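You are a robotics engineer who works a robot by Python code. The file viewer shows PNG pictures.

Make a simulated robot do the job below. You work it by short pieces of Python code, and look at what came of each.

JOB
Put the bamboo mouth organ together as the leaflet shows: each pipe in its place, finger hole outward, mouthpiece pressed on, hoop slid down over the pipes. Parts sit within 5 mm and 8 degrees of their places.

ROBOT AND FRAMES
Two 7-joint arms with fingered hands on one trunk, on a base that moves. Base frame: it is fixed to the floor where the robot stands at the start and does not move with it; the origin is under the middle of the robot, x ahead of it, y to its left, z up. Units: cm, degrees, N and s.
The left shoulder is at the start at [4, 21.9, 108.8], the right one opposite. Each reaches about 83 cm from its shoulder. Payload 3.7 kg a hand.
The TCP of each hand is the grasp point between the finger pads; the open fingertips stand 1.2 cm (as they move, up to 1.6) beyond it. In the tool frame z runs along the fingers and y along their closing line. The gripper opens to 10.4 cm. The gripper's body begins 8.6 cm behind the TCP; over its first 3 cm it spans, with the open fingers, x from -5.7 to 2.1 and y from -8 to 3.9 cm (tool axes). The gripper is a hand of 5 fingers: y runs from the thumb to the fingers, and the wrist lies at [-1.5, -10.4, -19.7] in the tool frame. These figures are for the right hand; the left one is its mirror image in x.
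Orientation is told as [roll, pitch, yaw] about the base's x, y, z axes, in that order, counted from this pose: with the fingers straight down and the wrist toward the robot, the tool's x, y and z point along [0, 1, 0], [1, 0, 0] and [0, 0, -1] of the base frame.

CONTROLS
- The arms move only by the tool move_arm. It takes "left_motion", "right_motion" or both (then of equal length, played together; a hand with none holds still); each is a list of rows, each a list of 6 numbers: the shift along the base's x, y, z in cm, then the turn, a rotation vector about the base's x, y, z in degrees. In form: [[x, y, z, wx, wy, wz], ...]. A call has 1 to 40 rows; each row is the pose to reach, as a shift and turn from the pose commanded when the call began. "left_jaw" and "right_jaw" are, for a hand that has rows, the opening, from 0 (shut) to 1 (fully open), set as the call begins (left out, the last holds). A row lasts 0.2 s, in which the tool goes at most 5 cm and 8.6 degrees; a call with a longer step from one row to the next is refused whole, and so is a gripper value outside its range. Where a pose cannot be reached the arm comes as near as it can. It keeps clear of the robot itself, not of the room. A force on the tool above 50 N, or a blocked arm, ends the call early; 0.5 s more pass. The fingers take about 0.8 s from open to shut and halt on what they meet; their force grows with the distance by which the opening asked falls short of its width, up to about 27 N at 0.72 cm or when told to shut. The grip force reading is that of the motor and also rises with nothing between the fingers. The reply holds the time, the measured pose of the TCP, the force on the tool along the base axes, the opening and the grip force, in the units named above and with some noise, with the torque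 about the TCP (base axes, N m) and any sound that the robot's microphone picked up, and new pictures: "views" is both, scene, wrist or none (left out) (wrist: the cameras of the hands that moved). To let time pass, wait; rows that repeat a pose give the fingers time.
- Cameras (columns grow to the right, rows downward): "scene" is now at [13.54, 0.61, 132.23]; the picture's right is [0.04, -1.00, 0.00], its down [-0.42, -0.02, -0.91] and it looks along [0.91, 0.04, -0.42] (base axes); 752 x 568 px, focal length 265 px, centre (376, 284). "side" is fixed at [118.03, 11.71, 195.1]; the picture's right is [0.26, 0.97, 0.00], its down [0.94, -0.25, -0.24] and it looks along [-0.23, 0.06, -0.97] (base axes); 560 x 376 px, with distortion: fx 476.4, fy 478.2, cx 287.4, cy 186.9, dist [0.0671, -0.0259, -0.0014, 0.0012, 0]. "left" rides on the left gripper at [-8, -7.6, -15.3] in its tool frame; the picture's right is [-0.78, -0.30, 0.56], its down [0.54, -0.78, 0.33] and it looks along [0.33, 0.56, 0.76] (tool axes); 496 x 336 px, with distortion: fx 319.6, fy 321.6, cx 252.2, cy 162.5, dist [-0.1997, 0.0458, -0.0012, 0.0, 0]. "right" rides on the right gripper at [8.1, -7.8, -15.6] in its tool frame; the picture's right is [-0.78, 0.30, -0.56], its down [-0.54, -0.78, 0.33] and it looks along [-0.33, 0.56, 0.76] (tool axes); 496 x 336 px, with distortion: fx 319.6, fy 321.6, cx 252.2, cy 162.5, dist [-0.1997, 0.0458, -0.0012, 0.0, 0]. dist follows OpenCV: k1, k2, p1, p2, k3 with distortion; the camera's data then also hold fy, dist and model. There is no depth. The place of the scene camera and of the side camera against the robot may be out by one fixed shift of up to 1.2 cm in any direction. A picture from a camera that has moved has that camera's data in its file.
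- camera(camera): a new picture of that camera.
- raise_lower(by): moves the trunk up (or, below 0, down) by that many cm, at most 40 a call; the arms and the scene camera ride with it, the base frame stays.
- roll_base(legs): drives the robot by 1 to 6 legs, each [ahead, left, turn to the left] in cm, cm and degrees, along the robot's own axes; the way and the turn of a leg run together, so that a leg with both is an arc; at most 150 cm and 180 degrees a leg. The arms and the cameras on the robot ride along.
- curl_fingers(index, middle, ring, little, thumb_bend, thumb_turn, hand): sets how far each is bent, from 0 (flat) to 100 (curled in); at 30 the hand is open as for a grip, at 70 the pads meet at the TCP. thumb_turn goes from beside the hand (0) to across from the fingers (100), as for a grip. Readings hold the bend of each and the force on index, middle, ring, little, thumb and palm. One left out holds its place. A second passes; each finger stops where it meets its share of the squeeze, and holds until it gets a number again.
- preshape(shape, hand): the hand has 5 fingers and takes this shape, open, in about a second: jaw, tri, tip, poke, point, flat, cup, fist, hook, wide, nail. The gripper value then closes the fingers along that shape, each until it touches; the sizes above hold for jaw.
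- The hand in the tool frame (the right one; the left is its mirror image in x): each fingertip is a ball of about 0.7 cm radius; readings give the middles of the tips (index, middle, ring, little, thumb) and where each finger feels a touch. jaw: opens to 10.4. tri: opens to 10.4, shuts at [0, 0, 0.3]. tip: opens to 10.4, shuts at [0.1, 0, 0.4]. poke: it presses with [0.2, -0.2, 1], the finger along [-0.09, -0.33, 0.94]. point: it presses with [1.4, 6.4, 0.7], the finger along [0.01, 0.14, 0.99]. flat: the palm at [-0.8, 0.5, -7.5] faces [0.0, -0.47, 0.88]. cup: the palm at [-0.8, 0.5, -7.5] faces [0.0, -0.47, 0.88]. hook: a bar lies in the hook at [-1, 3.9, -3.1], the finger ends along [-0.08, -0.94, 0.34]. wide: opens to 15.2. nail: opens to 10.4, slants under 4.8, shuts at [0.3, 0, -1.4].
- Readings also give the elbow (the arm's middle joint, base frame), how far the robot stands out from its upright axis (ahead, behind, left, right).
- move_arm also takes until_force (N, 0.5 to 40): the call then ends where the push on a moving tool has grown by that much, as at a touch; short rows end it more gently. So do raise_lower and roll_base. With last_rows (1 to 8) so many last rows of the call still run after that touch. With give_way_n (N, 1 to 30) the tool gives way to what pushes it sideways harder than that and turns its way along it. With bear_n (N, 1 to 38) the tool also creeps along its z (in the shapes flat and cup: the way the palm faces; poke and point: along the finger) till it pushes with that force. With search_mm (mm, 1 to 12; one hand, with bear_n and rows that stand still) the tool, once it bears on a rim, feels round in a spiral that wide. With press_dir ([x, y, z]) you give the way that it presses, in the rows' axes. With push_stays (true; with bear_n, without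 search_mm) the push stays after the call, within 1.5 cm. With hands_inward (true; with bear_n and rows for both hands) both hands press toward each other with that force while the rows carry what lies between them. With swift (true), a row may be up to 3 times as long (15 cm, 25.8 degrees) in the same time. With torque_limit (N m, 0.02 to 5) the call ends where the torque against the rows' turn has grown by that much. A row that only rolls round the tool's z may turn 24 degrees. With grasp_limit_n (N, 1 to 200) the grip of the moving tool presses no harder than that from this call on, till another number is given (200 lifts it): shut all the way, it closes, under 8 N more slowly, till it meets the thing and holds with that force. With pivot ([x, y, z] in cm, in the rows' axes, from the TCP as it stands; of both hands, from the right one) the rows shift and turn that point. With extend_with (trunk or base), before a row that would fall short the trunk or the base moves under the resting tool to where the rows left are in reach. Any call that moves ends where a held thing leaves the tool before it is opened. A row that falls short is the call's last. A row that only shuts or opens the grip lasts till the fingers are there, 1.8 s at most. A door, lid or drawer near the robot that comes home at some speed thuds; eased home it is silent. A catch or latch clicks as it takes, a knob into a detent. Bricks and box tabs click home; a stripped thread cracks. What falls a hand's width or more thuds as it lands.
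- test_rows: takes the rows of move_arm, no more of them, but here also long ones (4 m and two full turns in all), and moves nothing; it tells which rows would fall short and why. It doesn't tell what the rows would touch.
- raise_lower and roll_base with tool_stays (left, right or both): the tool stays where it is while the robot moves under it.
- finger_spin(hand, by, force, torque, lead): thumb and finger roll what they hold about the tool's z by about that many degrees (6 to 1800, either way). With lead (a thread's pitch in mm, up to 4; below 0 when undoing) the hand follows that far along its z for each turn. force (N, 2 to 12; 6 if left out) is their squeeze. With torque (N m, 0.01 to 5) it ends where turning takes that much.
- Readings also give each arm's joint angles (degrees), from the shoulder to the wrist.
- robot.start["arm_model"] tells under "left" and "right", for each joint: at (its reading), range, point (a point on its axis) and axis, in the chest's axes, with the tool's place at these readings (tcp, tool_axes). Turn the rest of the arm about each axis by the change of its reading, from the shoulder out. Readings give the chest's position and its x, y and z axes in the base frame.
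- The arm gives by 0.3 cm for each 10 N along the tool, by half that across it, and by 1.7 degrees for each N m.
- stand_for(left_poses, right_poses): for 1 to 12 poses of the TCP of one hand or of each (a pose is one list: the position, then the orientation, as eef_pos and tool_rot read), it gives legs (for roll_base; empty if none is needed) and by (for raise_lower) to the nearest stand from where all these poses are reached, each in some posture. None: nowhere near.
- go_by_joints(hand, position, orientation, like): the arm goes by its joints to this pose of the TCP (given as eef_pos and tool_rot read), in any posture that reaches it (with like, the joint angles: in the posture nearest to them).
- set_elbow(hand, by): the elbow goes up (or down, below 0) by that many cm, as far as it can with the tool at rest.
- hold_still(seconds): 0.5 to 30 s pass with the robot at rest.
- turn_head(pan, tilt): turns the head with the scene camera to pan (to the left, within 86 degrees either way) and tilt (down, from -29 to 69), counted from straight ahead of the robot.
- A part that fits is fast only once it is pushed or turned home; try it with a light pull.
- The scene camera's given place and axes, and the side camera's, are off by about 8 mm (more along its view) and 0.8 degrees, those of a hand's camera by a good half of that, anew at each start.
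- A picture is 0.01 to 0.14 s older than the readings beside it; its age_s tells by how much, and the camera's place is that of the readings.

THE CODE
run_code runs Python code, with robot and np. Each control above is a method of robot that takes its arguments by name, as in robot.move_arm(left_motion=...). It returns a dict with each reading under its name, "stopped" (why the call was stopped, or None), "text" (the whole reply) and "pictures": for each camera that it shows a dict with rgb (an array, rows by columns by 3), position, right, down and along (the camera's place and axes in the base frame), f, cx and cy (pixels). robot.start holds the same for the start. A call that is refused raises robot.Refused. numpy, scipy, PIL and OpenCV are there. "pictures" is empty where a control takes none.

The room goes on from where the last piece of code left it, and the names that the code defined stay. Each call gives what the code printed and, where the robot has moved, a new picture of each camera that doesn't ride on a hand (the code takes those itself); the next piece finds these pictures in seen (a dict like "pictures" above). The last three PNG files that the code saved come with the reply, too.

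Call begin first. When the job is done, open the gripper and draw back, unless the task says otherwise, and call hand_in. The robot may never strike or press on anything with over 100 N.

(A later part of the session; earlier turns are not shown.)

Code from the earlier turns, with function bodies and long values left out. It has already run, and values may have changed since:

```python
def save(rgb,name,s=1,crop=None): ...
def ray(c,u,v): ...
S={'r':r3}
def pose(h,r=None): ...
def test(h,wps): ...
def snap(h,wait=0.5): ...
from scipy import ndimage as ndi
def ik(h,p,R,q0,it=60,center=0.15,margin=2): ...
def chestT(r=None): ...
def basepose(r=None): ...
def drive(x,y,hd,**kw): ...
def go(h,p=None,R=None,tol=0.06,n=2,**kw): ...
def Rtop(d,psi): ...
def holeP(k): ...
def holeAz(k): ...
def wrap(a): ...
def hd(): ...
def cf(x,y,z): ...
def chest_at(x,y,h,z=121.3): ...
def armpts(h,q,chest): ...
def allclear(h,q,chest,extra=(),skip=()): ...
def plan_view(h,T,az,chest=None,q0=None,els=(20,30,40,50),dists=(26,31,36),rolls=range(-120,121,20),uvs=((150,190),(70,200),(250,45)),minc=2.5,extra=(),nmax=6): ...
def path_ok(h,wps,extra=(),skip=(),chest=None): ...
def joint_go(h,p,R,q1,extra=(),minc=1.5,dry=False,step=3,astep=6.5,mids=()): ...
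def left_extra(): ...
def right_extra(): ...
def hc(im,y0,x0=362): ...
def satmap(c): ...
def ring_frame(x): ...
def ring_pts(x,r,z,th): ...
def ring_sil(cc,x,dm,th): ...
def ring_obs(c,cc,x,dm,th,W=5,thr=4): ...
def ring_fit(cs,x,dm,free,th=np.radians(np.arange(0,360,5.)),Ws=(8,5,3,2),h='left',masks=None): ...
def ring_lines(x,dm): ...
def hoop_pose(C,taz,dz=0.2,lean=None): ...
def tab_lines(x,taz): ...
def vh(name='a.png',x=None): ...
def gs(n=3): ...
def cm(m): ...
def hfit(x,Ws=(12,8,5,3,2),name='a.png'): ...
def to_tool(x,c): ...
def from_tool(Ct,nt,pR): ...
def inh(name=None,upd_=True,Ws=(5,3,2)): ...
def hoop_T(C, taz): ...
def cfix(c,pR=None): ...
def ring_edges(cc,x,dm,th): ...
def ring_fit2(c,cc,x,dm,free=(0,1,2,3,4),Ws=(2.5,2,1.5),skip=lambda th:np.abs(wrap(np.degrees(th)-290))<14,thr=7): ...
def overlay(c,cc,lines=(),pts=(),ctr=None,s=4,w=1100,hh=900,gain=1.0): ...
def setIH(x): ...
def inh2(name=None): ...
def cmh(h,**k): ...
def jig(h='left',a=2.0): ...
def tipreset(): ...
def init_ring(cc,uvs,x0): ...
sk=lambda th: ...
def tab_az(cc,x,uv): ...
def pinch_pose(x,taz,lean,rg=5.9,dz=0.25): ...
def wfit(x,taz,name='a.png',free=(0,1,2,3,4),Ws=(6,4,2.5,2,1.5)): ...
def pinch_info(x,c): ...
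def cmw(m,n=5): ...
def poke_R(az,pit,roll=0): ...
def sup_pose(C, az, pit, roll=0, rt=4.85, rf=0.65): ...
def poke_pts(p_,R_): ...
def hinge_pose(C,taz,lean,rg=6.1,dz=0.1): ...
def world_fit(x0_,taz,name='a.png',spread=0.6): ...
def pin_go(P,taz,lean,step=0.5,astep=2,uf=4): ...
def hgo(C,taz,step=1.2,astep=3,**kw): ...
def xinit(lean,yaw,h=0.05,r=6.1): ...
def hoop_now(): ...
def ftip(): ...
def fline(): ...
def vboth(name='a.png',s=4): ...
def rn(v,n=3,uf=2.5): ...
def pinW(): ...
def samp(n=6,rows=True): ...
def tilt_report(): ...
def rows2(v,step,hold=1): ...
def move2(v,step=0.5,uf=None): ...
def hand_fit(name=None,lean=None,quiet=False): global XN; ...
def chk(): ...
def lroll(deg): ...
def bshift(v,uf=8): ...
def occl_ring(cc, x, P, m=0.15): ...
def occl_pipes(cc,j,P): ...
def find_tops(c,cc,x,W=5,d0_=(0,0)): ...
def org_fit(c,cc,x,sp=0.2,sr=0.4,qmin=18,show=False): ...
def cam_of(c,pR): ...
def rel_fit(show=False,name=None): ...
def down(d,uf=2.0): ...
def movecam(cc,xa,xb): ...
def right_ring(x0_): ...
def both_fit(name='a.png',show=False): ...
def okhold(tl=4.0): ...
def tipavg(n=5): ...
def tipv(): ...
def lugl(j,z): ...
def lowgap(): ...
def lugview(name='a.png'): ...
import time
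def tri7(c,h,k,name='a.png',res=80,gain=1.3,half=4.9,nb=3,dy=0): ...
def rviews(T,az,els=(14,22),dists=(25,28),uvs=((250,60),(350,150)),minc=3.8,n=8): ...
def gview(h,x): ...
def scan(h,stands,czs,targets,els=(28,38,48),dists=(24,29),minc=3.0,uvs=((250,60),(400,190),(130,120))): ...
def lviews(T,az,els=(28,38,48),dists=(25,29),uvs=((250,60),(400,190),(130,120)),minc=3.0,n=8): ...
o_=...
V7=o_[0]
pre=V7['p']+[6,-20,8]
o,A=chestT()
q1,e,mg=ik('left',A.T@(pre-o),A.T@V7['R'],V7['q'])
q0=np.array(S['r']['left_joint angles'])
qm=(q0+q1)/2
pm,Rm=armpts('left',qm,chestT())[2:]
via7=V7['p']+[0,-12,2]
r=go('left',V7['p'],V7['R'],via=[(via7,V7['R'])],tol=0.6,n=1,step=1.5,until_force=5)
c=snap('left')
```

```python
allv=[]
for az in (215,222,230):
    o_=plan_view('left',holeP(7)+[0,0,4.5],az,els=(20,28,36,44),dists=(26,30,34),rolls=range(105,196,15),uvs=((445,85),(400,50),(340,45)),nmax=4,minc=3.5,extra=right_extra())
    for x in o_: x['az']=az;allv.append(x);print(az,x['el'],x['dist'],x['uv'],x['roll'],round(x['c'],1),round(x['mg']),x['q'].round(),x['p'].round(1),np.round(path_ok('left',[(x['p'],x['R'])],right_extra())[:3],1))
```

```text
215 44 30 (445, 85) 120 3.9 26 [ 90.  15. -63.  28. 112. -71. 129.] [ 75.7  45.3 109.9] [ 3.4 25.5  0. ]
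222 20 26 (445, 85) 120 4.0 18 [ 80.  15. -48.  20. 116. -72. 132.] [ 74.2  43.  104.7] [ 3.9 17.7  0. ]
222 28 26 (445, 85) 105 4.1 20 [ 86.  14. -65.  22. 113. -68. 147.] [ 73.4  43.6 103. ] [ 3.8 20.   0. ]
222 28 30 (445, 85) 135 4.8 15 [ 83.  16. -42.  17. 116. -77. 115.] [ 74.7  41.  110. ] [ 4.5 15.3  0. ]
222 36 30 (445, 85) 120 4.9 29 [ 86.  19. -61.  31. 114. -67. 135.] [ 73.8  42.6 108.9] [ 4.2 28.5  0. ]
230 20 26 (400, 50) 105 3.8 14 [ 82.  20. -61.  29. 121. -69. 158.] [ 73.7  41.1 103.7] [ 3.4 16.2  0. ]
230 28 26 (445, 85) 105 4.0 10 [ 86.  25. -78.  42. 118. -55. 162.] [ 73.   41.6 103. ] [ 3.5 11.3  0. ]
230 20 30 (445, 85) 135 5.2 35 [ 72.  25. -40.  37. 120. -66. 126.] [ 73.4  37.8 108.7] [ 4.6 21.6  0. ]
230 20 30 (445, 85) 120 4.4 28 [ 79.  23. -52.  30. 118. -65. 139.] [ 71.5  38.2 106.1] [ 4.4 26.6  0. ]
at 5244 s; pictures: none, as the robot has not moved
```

```python
V7b=[x for x in allv if x['az']==222 and x['el']==28 and x['dist']==30][0]
t=test('left',[(V7b['p'],V7b['R'])])['text'];assert t.startswith('every'),t
r=go('left',V7b['p'],V7b['R'],tol=0.6,n=1,step=1.0,astep=3,until_force=5);print(r['stopped'],r['left_joint angles'],{k:round(float(v),1) for k,v in allclear('left',np.array(r['left_joint angles']),chestT()).items()})
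c=snap('left');cL7=c;raw=tri7(c,'left',8);save(c['rgb'],'b.png',2.5)
```

```text
None [85.9, 19.2, -68.5, 20.2, 142.0, -72.7, 113.2] {'pipes': 4.8, 'chest': 11.9, 'leaflet': 8.1, 'table': 18.1}
{6: (-51.9, 582, 620), 7: (-29.6, 499, 524), 8: (-6.6, 392, 398), 9: (16.5, 279, 265), 10: (39.2, 180, 149), 11: (61.1, 110, 68)}
at 5248 s; pictures: scene, side, a.png, b.png
```

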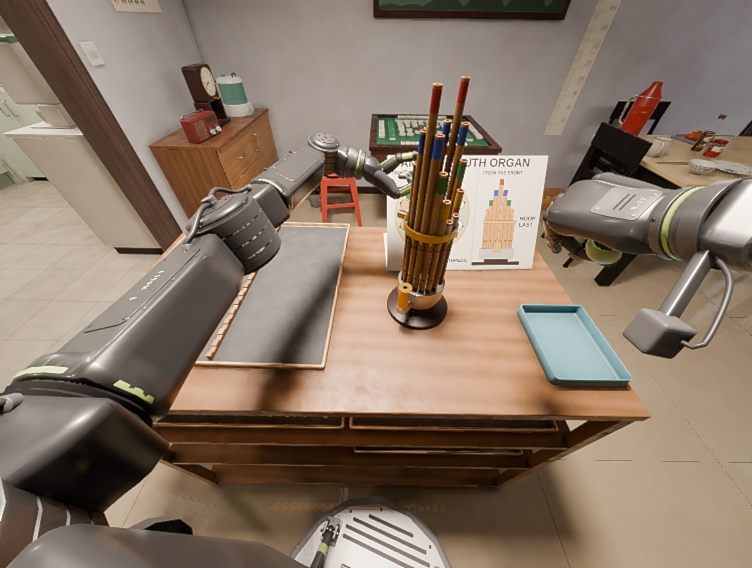

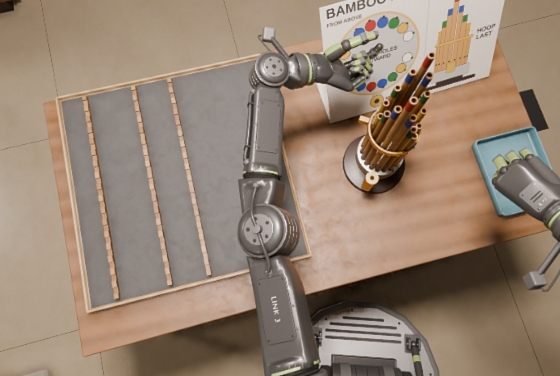

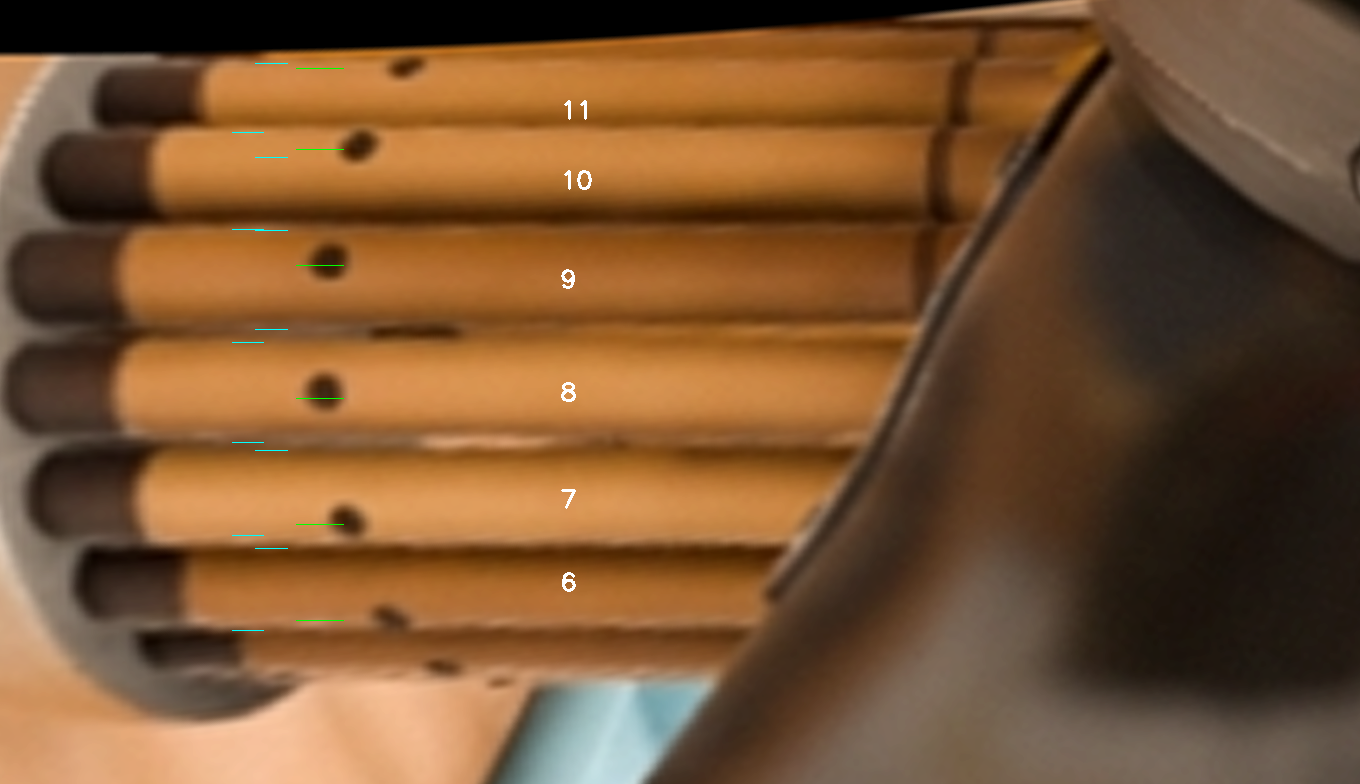

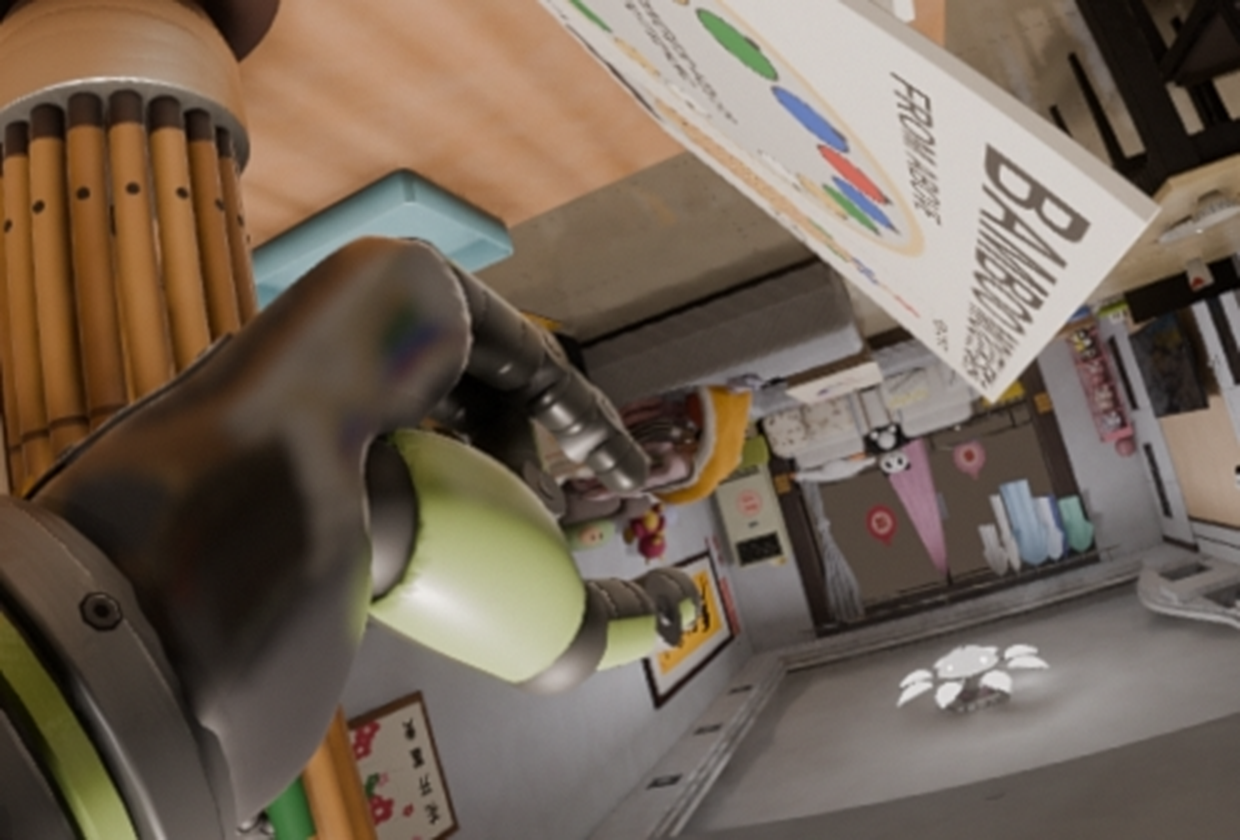

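```python
wps=[(V7b['p']+[0,-13,1],V7b['R']),(pre+[0,0,2],V7['R'])]
c_=path_ok('left',wps,right_extra());print(np.round(c_[:3],1));assert c_[0]>4 and test('left',wps)['text'].startswith('every')
r=go('left',*wps[1],via=wps[:1],tol=0.8,n=0,step=1.5,astep=4,until_force=5);print(r['stopped']);assert not r['stopped']
# left home, pulled in
o,A=chestT();tgt=cf(36,34,112);Rt=Rtop([0,0,1],hd())
q1,e,mg=ik('left',A.T@(tgt-o),A.T@Rt,[75,63,-65,110,62,-78,48]);print(tgt,q1.round(),e,mg,S['r']['left_joint angles'])
print(joint_go('left',tgt,Rt,q1,right_extra(),minc=6,dry=True))
print(pose('right')[0],S['r']['right_joint angles'])
```

```text
[ 4.8 19.7  0. ]
None
[103.39   8.81 112.  ] [ 97.  85. -57. 127.  90. -94.  41.] 3.735687385954583e-06 17.201401577488994 [84.1, 56.8, -63.6, 60.5, 133.9, -79.2, 115.5]
joint path clearance 14.9 every row is in reach
True
[105.41  55.52 111.05] [94.0, 49.8, -70.8, 126.3, 58.6, -67.7, 12.0]
at 5259 s; pictures: scene, side
```

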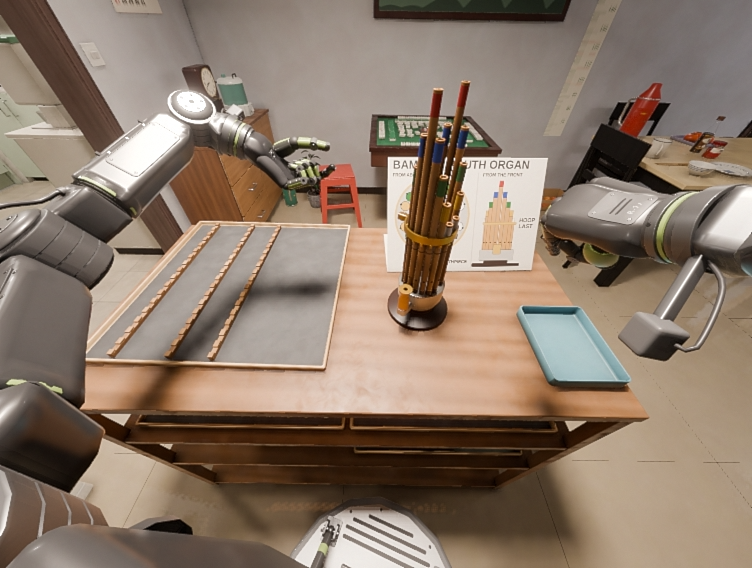

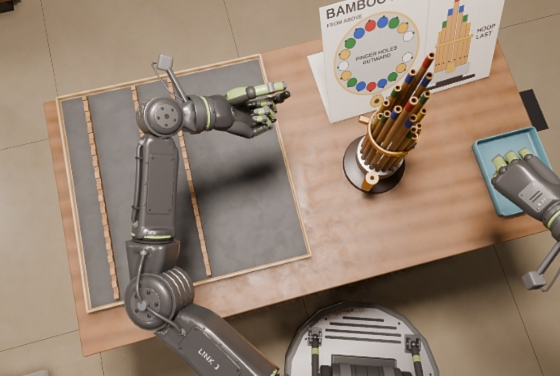

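```python
assert joint_go('left',tgt,Rt,q1,right_extra(),minc=6)
o,A=chestT();tg=cf(32,-40,112);Rt=Rtop([0,0,1],hd()+10);q1,e,mg=ik('right',A.T@(tg-o),A.T@Rt,[100,80,-65,115,100,-88,15]);print(tg,q1.round(),e,mg)
assert joint_go('right',tg,Rt,q1,left_extra(),minc=6)
def drive_clear(x,y,h):
    b=basepose();z=S['r']['chest position'][2];m={}
    P=[(b[0]+(x-b[0])*t,b[1]+(y-b[1])*t,b[2]) for t in np.linspace(0,1,10)]+[(x,y,b[2]+wrap(h-b[2])*t) for t in np.linspace(0,1,10)]
    for hh in ('left','right'):
        q=np.array(S['r'][hh+'_joint angles']);cs=[allclear(hh,q,chest_at(*p,z)) for p in P];m[hh]={k:round(float(min(c[k] for c in cs)),1) for k in cs[0]}
    return m
print(drive_clear(148.5,64,212))
r=robot.turn_head(pan=-60,tilt=50);save(r['pictures']['scene']['rgb'],'a.png',1.5)
```

```text
joint path clearance 14.9 every row is in reach
[130.61  77.77 112.  ] [ 88. 101. -50. 123. 102. -86.  16.] 2.4351934777612717e-06 21.45923710191063
joint path clearance 18.4 every row is in reach
{'left': {'pipes': 3.1, 'chest': 16.3, 'leaflet': 34.5, 'table': 22.0}, 'right': {'pipes': 32.7, 'chest': 35.2, 'leaflet': 32.3, 'table': 26.3}}
at 5270 s; pictures: scene, side, a.png
```

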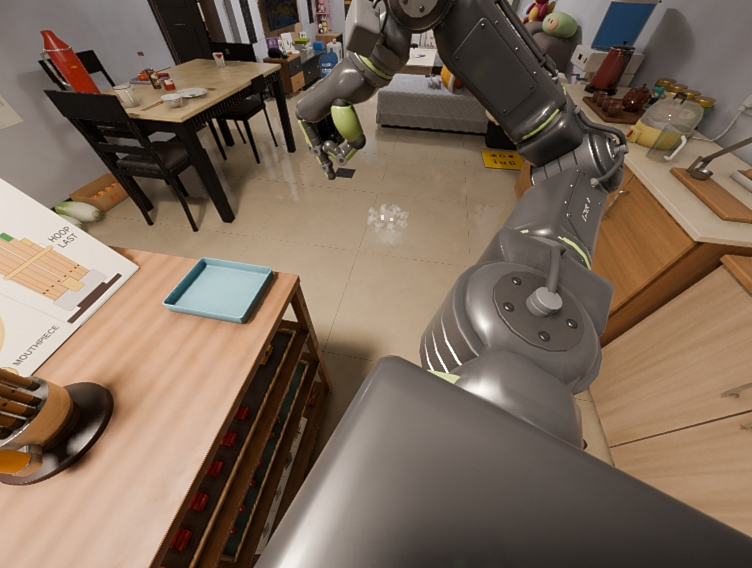

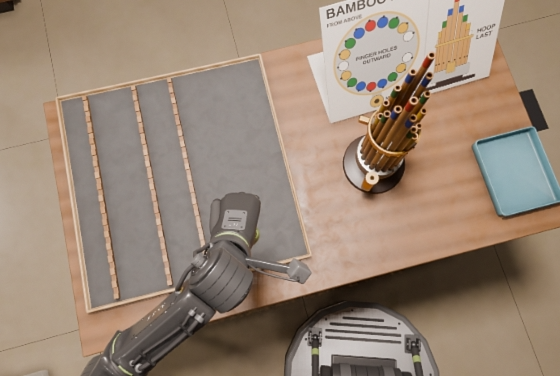

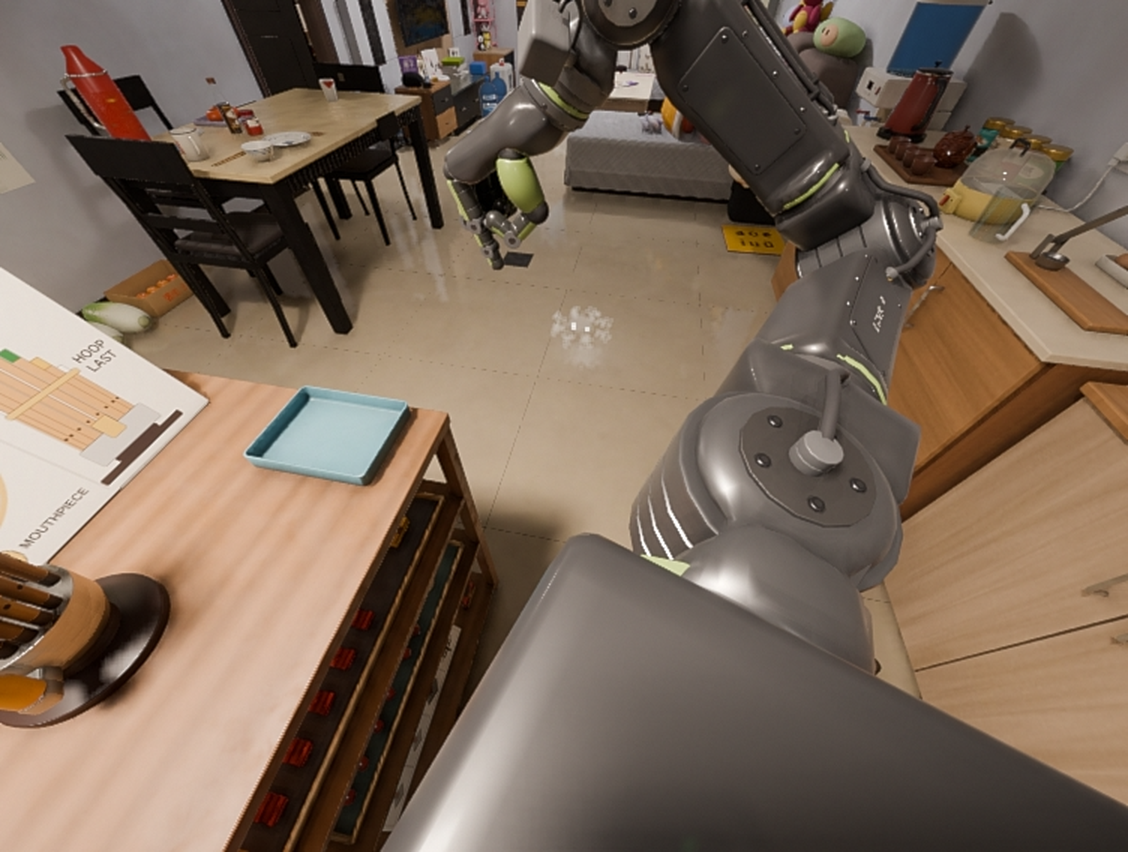

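```python
cs=r['pictures']['scene']
for u,v in ((920/1.5,668/1.5),(900/1.5,560/1.5),(905/1.5,520/1.5)):
    o_,d_=ray(cs,u,v);print((o_+d_*(-o_[2]/d_[2])).round(0))
robot.turn_head(pan=0,tilt=30)
def drive_clear2(L):
    b=basepose();z=S['r']['chest position'][2];m={};P=[]
    for x,y,h in L:
        P+=[(b[0]+(x-b[0])*t,b[1]+(y-b[1])*t,b[2]) for t in np.linspace(0,1,8)]+[(x,y,b[2]+wrap(h-b[2])*t) for t in np.linspace(0,1,8)];b=(x,y,h)
    for hh in ('left','right'):
        q=np.array(S['r'][hh+'_joint angles']);cs=[allclear(hh,q,chest_at(*p,z)) for p in P];m[hh]={k:round(float(min(c[k] for c in cs)),1) for k in cs[0]}
        m[hh]['xmax']=round(float(max(armpts(hh,q,chest_at(*p,z))[0][:,0].max() for p in P)),1)
    return m
print(drive_clear2([(148.5,42,186),(148.5,66,215)]))
t0=time.time()
scan('right',[(148.5,66,215)],(113,120),((2,92),(4,125),(5,140),(5,150)),els=(22,32,42),dists=(25,30),uvs=((250,60),(130,120),(400,50),(445,85)),minc=3.6)
print(time.time()-t0)
```

```text
[241.  80.   0.]
[246. 113.   0.]
[253. 130.   0.]
{'left': {'pipes': 14.3, 'chest': 21.3, 'leaflet': 36.5, 'table': 22.0, 'xmax': 172.2}, 'right': {'pipes': 31.9, 'chest': 34.6, 'leaflet': 31.5, 'table': 26.3, 'xmax': 165.0}}
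right (148.5, 66, 215) 113 [(92, 50, (22, 25, -60, (400, 50), 5.5, 50)), (125, 46, (22, 25, 150, (130, 120), 4.9, 27)), (140, 2, (42, 25, -180, (130, 120), 5.4, 9)), (150, 1, (42, 30, -120, (445, 85), 4.2, 17))]
right (148.5, 66, 215) 120 [(92, 50, (22, 25, -30, (400, 50), 4.8, 44)), (125, 47, (22, 25, 150, (130, 120), 4.9, 27)), (140, 2, (42, 25, -180, (130, 120), 5.4, 14)), (150, 1, (42, 30, -120, (445, 85), 4.2, 23))]
23.563002347946167
at 5271 s; pictures: scene, side
```

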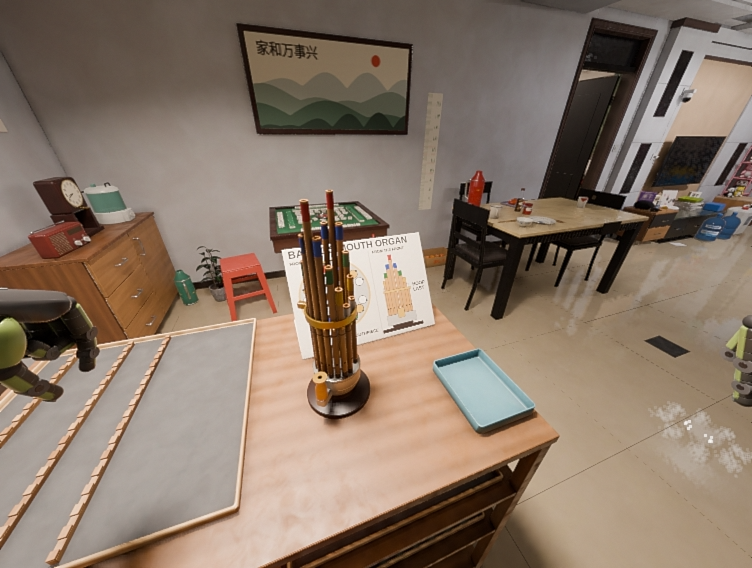

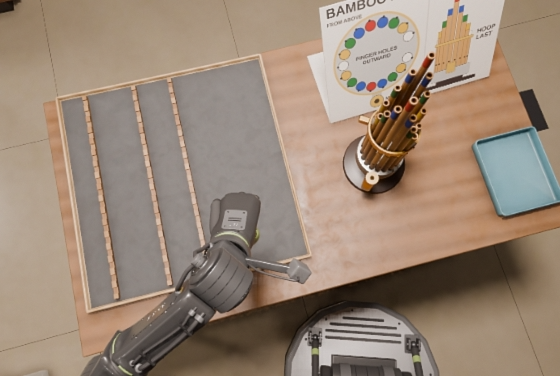

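```python
r=drive(151,42,186);assert not r['stopped']
r=drive(150,66,215);assert not r['stopped'];print(basepose(),S['r']['right_joint angles'])
o2=rviews(holeP(2)+[0,0,4.5],90,els=(18,25),dists=(25,28),uvs=((250,60),(300,55)),minc=4.2,n=8)
```

```text
[ 149.45   65.93 -144.5 ] [98.6, 98.8, -57.6, 122.0, 101.7, -89.3, 16.4]
18 25 (300, 55) -60 5.0 61 [ 77.  56. -70.  83.  97. -49. -90.] [ 5.  21.5  0. ]
25 25 (250, 60) 80 4.3 27 [ 43.  58. -48.  82. 137. -56.   4.] [4.3 9.2 0. ]
18 25 (300, 55) -40 4.7 57 [ 74.  52. -68.  73. 106. -58. -84.] [ 4.7 21.9  0. ]
18 25 (250, 60) -60 5.0 58 [ 74.  57. -66.  83. 106. -46. -96.] [ 5.  21.2  0. ]
25 25 (250, 60) 60 4.3 31 [ 51.  56. -53.  74. 133. -62. -13.] [ 4.3 16.9  0. ]
25 25 (300, 55) 60 4.5 29 [ 51.  52. -51.  71. 135. -71. -17.] [ 4.5 13.9  0. ]
25 25 (300, 55) 80 4.6 25 [ 41.  54. -43.  80. 139. -64.   1.] [4.6 4.2 0. ]
25 25 (300, 55) 40 4.4 34 [ 60.  50. -58.  64. 130. -75. -33.] [ 4.4 22.9  0. ]
at 5277 s; pictures: scene, side
```

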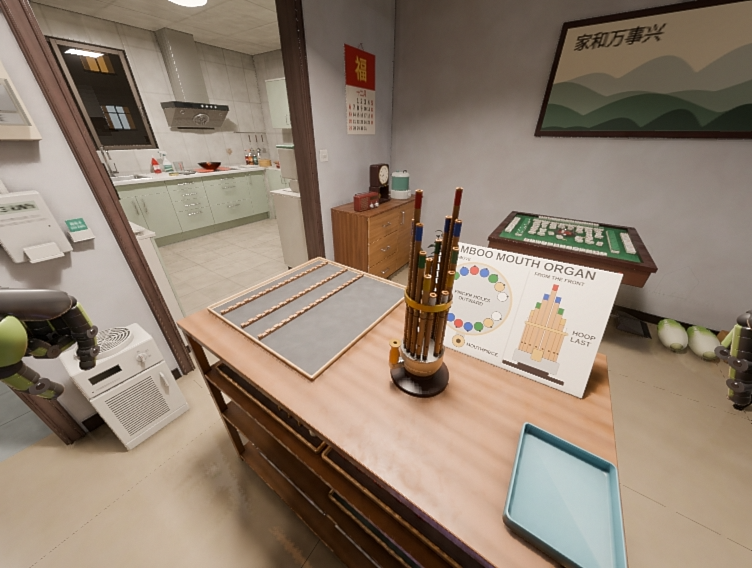

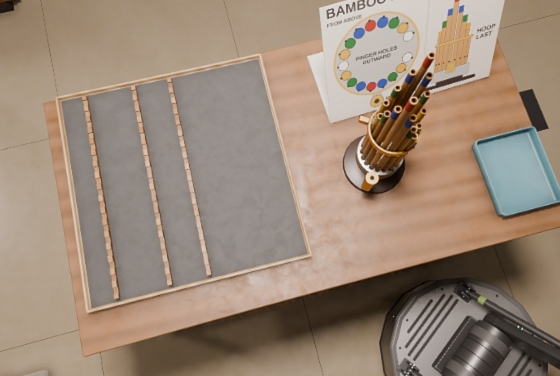

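```python
gview('right',o2[7])
c=snap('right');cR2=c;raw=tri7(c,'right',2);save(c['rgb'],'b.png',2.5)
o4=rviews(holeP(4)+[0,0,4.5],125,els=(22,30),dists=(25,29),uvs=((250,60),(130,120),(400,50),(445,85)),minc=4.2,n=12)
```

```text
None [67.4, 53.2, -73.5, 64.8, 140.6, -70.5, -37.5] [103.73, 90.61, 106.96] {'pipes': 7.7, 'chest': 4.6, 'leaflet': 8.3, 'table': 4.9}
{17: (-66.2, 658, 701), 1: (-21.3, 503, 522), 2: (2.2, 392, 390), 3: (25.7, 283, 261), 4: (48.5, 195, 158), 5: (70.2, 140, 97)}
22 25 (130, 120) 160 5.1 27 [ 65.  48. -60.  54. 132. -88.  70.] [ 4.1 22.4  0. ]
22 25 (130, 120) -160 5.4 26 [ 74.  50. -67.  60. 138. -89. 117.] [ 3.5 19.6  0. ]
30 25 (130, 120) 160 5.4 30 [ 73.  51. -68.  59. 129. -85.  75.] [ 4.1 24.1  0. ]
30 25 (130, 120) 140 5.2 28 [ 70.  46. -64.  49. 126. -87.  50.] [ 4.2 24.   0. ]
22 25 (250, 60) 160 4.6 26 [ 54.  41. -36.  55. 136. -89.  73.] [3.4 9.2 0. ]
30 25 (130, 120) -160 4.4 28 [ 82.  51. -75.  64. 136. -87. 122.] [ 3.4 24.2  0. ]
30 25 (250, 60) 140 4.9 19 [ 62.  40. -45.  46. 133. -96.  51.] [ 3.6 13.9  0. ]
22 29 (130, 120) 160 5.5 21 [ 68.  49. -60.  47. 132. -94.  67.] [ 4.7 22.8  0. ]
22 29 (250, 60) -160 5.4 25 [ 63.  49. -46.  61. 139. -77. 119.] [ 3.7 13.8  0. ]
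30 29 (130, 120) 160 8.2 24 [ 76.  51. -68.  53. 129. -91.  72.] [ 4.6 24.   0. ]
22 29 (250, 60) -140 4.6 24 [ 73.  49. -58.  59. 140. -73. 140.] [ 3.4 17.   0. ]
30 29 (250, 60) 160 6.4 25 [ 63.  47. -45.  54. 137. -90.  76.] [ 4.2 13.   0. ]
at 5293 s; pictures: scene, side, a.png, b.png
```

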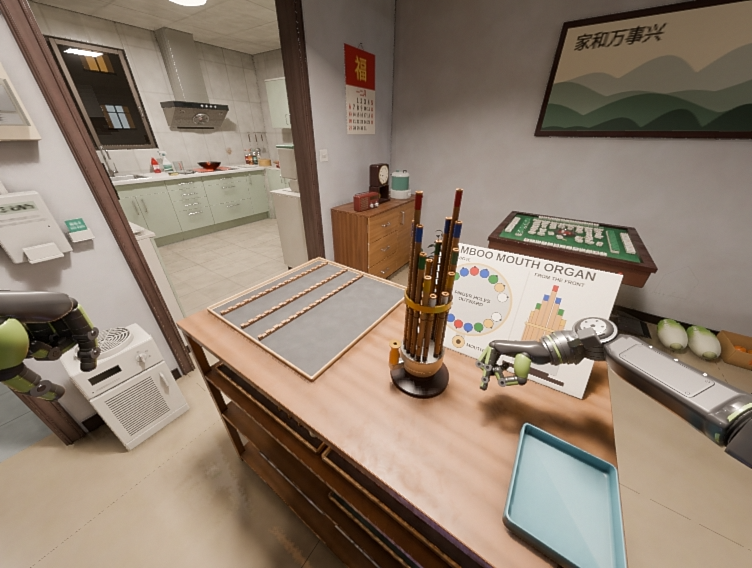

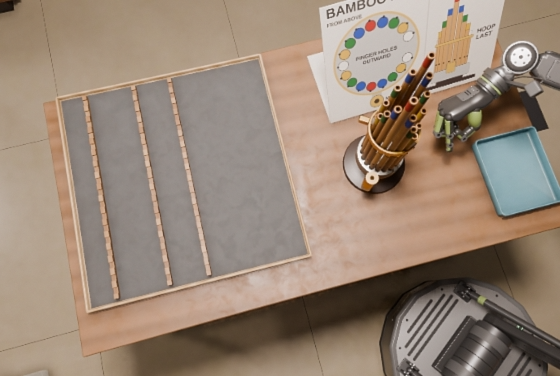

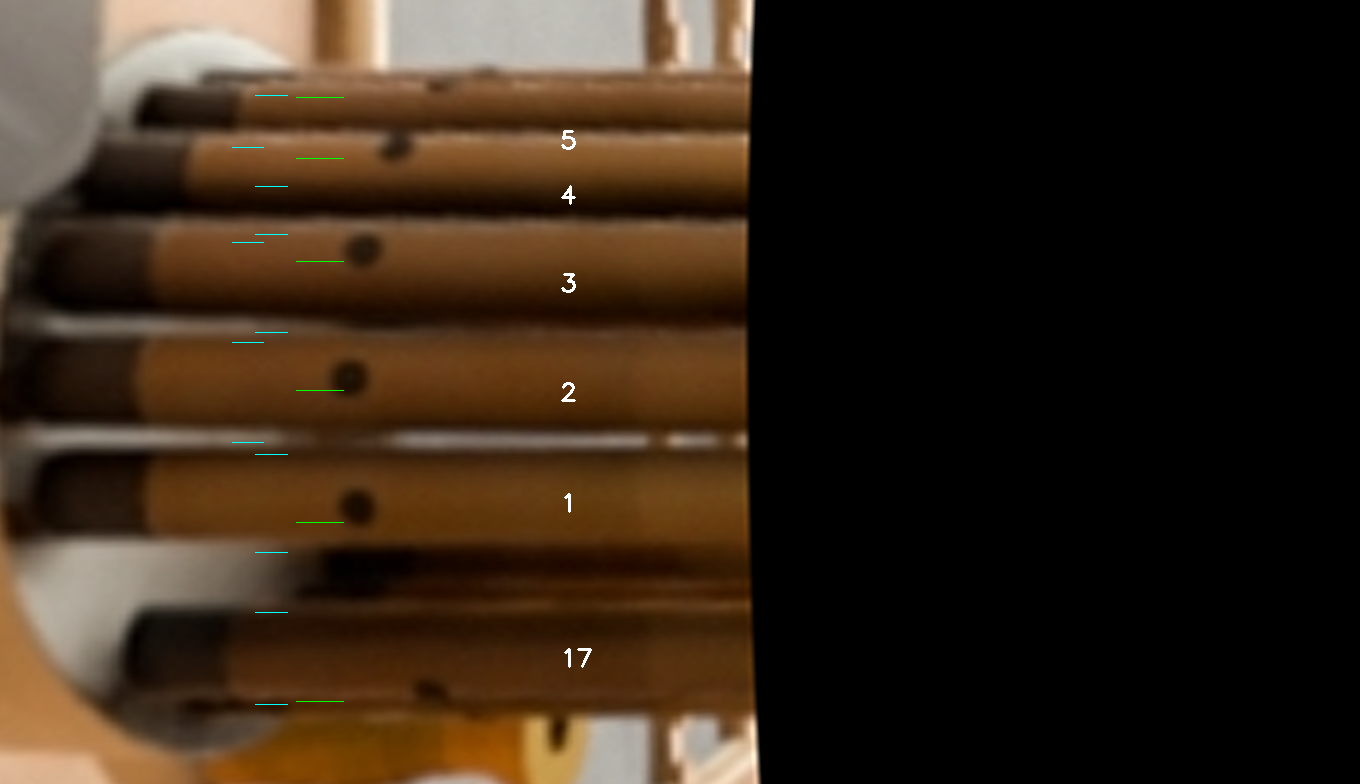

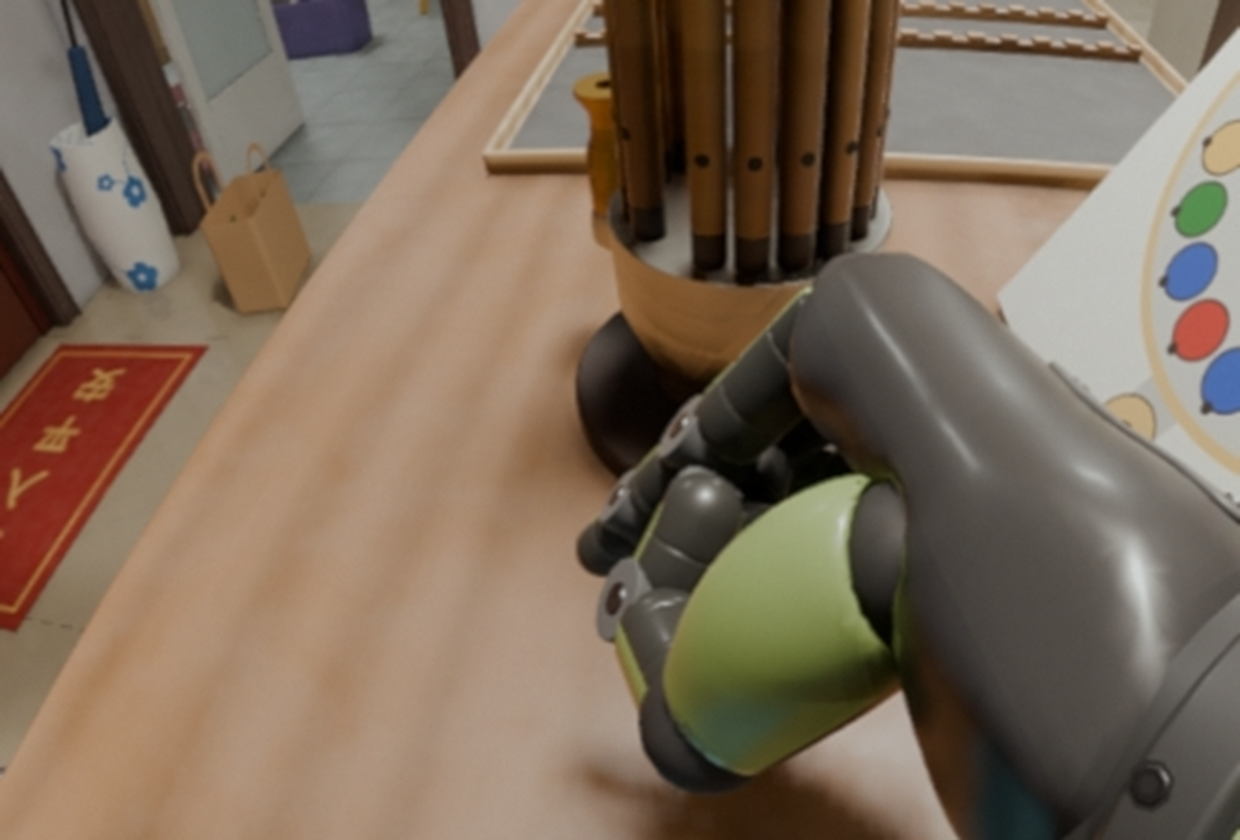

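```python
o1=rviews(holeP(1)+[0,0,8],holeAz(1),els=(10,18),dists=(23,26),uvs=((250,60),(200,80)),minc=3.8,n=14)
```

```text
10 23 (250, 60) -40 5.0 44 [ 73.  65. -73. 100.  84. -29. -42.] [ 3.6 27.9  0. ]
18 23 (200, 80) -20 4.7 48 [ 71.  64. -69.  96.  98. -30. -37.] [ 3.6 27.5  0. ]
18 23 (250, 60) -20 4.0 50 [ 73.  63. -71.  94.  97. -40. -36.] [ 3.5 27.9  0. ]
10 23 (200, 80) -20 4.4 47 [ 60.  65. -62.  97. 106. -21. -49.] [ 3.6 26.6  0. ]
18 23 (250, 60) -40 4.4 46 [ 79.  62. -74.  98.  85. -41. -41.] [ 3.5 28.3  0. ]
10 23 (200, 80) -40 4.2 43 [ 69.  67. -70. 101.  91. -20. -49.] [ 3.6 27.2  0. ]
10 26 (250, 60) -20 5.8 44 [ 64.  70. -66. 100. 104. -29. -46.] [ 4.5 27.3  0. ]
18 26 (250, 60) -20 6.5 46 [ 73.  68. -70.  98.  99. -40. -37.] [ 4.5 27.8  0. ]
18 26 (250, 60) 0 5.7 47 [ 65.  68. -66.  97. 109. -39. -31.] [ 4.5 27.2  0. ]
18 26 (200, 80) -20 7.0 44 [ 70.  69. -67. 100. 101. -31. -39.] [ 4.4 27.4  0. ]
10 26 (250, 60) 0 4.9 47 [ 52.  68. -57.  97. 117. -31. -43.] [ 4.5 26.4  0. ]
10 26 (250, 60) -40 7.0 40 [ 72.  70. -72. 104.  87. -28. -45.] [ 4.4 27.8  0. ]
18 26 (200, 80) 0 6.3 45 [ 63.  70. -64.  99. 110. -29. -30.] [ 4.5 26.8  0. ]
10 26 (200, 80) -20 6.7 43 [ 57.  71. -59. 101. 110. -21. -52.] [ 4.4 26.5  0. ]
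at 5293 s; pictures: none, as the robot has not moved
```

```python
gview('right',o1[0])
c=snap('right');cR1=c;raw=tri7(c,'right',1,gain=1.6);save(c['rgb'],'b.png',2.5)
```

```text
None [77.4, 66.0, -78.7, 101.1, 84.3, -26.7, -41.5] [105.62, 96.78, 111.1] {'pipes': 5.0, 'chest': 5.2, 'leaflet': 14.3, 'table': 12.9}
{16: (-68.0, 652, 695), 17: (-46.2, 594, 629), 1: (0.2, 392, 392), 2: (23.7, 282, 261), 3: (46.6, 191, 156), 4: (68.4, 134, 90)}
at 5298 s; pictures: scene, side, a.png, b.png
```

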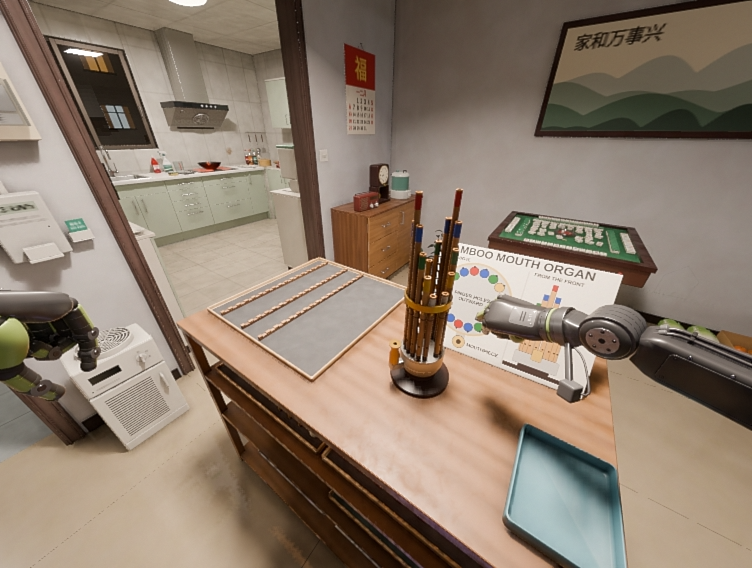

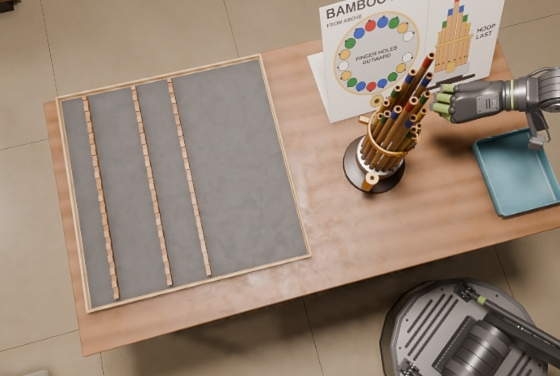

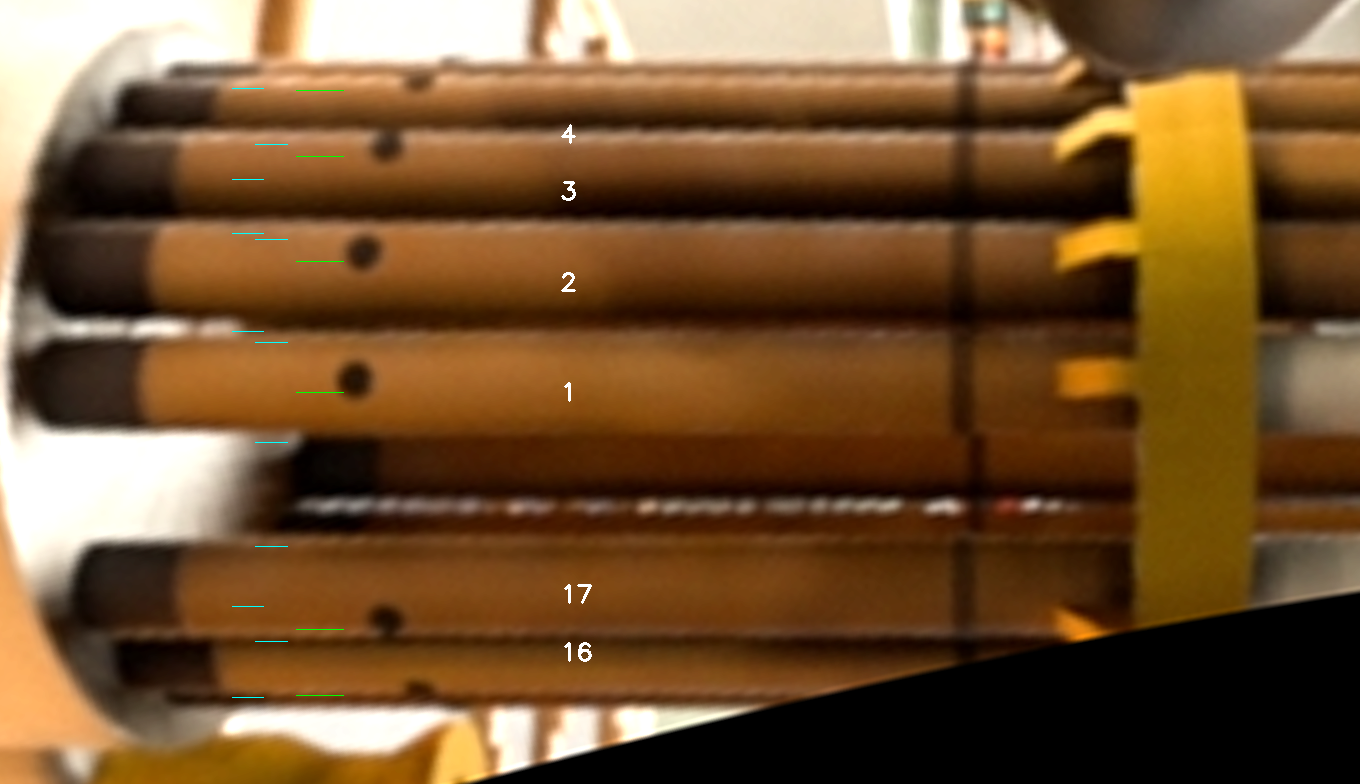

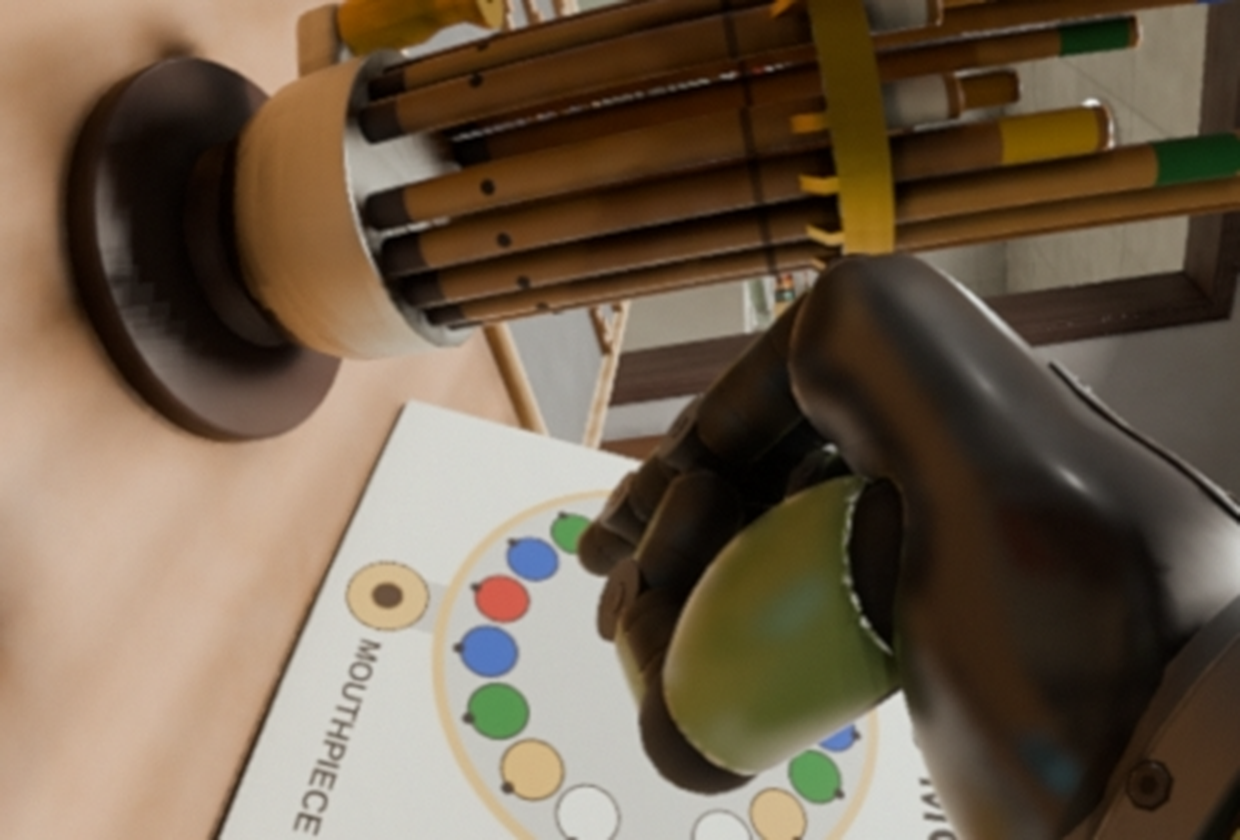

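```python
def meas1(raw,yc=384):
    g=raw.astype(float);b=g[:,160:240,2].mean(1);d=np.gradient(ndi.gaussian_filter1d(b,1.0))
    def pk(a,lo,hi):
        i=lo+np.argmax(a[lo:hi]);w=np.clip(a[i-4:i+5],0,None);return (w*np.arange(i-4,i+5)).sum()/w.sum()
    e0,e1=pk(-d,yc-62,yc-36),pk(d,yc+36,yc+60);hy,hx=hc(raw,yc-4,355)
    lg=g[yc-40:yc+40,1065:1095,0].mean(1);w=np.clip(lg-0.5*(lg.max()+np.median(np.r_[lg[:8],lg[-8:]])),0,None);ly=yc-40+(w*np.arange(80)).sum()/w.sum()
    print('edges %.1f %.1f centre %.1f hole %.1f -> %.1f deg; lug %.1f'%(e0,e1,(e0+e1)/2,hy,np.degrees(np.arcsin(((e0+e1)/2-hy)/49.6)),ly))
for i in range(3):
    c=snap('right');raw=tri7(c,'right',1,gain=1.0,name='c.png');g=raw[:,160:240,2].astype(float).mean(1);yc=330+int(np.argmin(ndi.uniform_filter1d(g,90)[330:440]));meas1(raw,yc)
save(np.hstack([raw[310:460,100:450],raw[310:460,930:1300]]).astype(float).clip(0,150)*1.7,'a.png',2)
```

```text
{16: (-68.0, 652, 695), 17: (-46.2, 593, 629), 1: (0.2, 392, 392), 2: (23.7, 282, 261), 3: (46.6, 191, 156), 4: (68.4, 134, 90)}
edges 335.1 430.9 centre 383.0 hole 379.6 -> 3.9 deg; lug 377.3
{16: (-68.0, 652, 695), 17: (-46.2, 593, 629), 1: (0.2, 392, 392), 2: (23.7, 282, 261), 3: (46.6, 191, 156), 4: (68.4, 134, 90)}
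edges 335.1 430.9 centre 383.0 hole 379.4 -> 4.2 deg; lug 377.5
{16: (-68.0, 652, 695), 17: (-46.2, 593, 629), 1: (0.2, 392, 392), 2: (23.7, 282, 261), 3: (46.6, 191, 156), 4: (68.4, 134, 90)}
edges 335.1 430.9 centre 383.0 hole 379.2 -> 4.4 deg; lug 377.3
at 5300 s; pictures: scene, side, c.png, a.png
```

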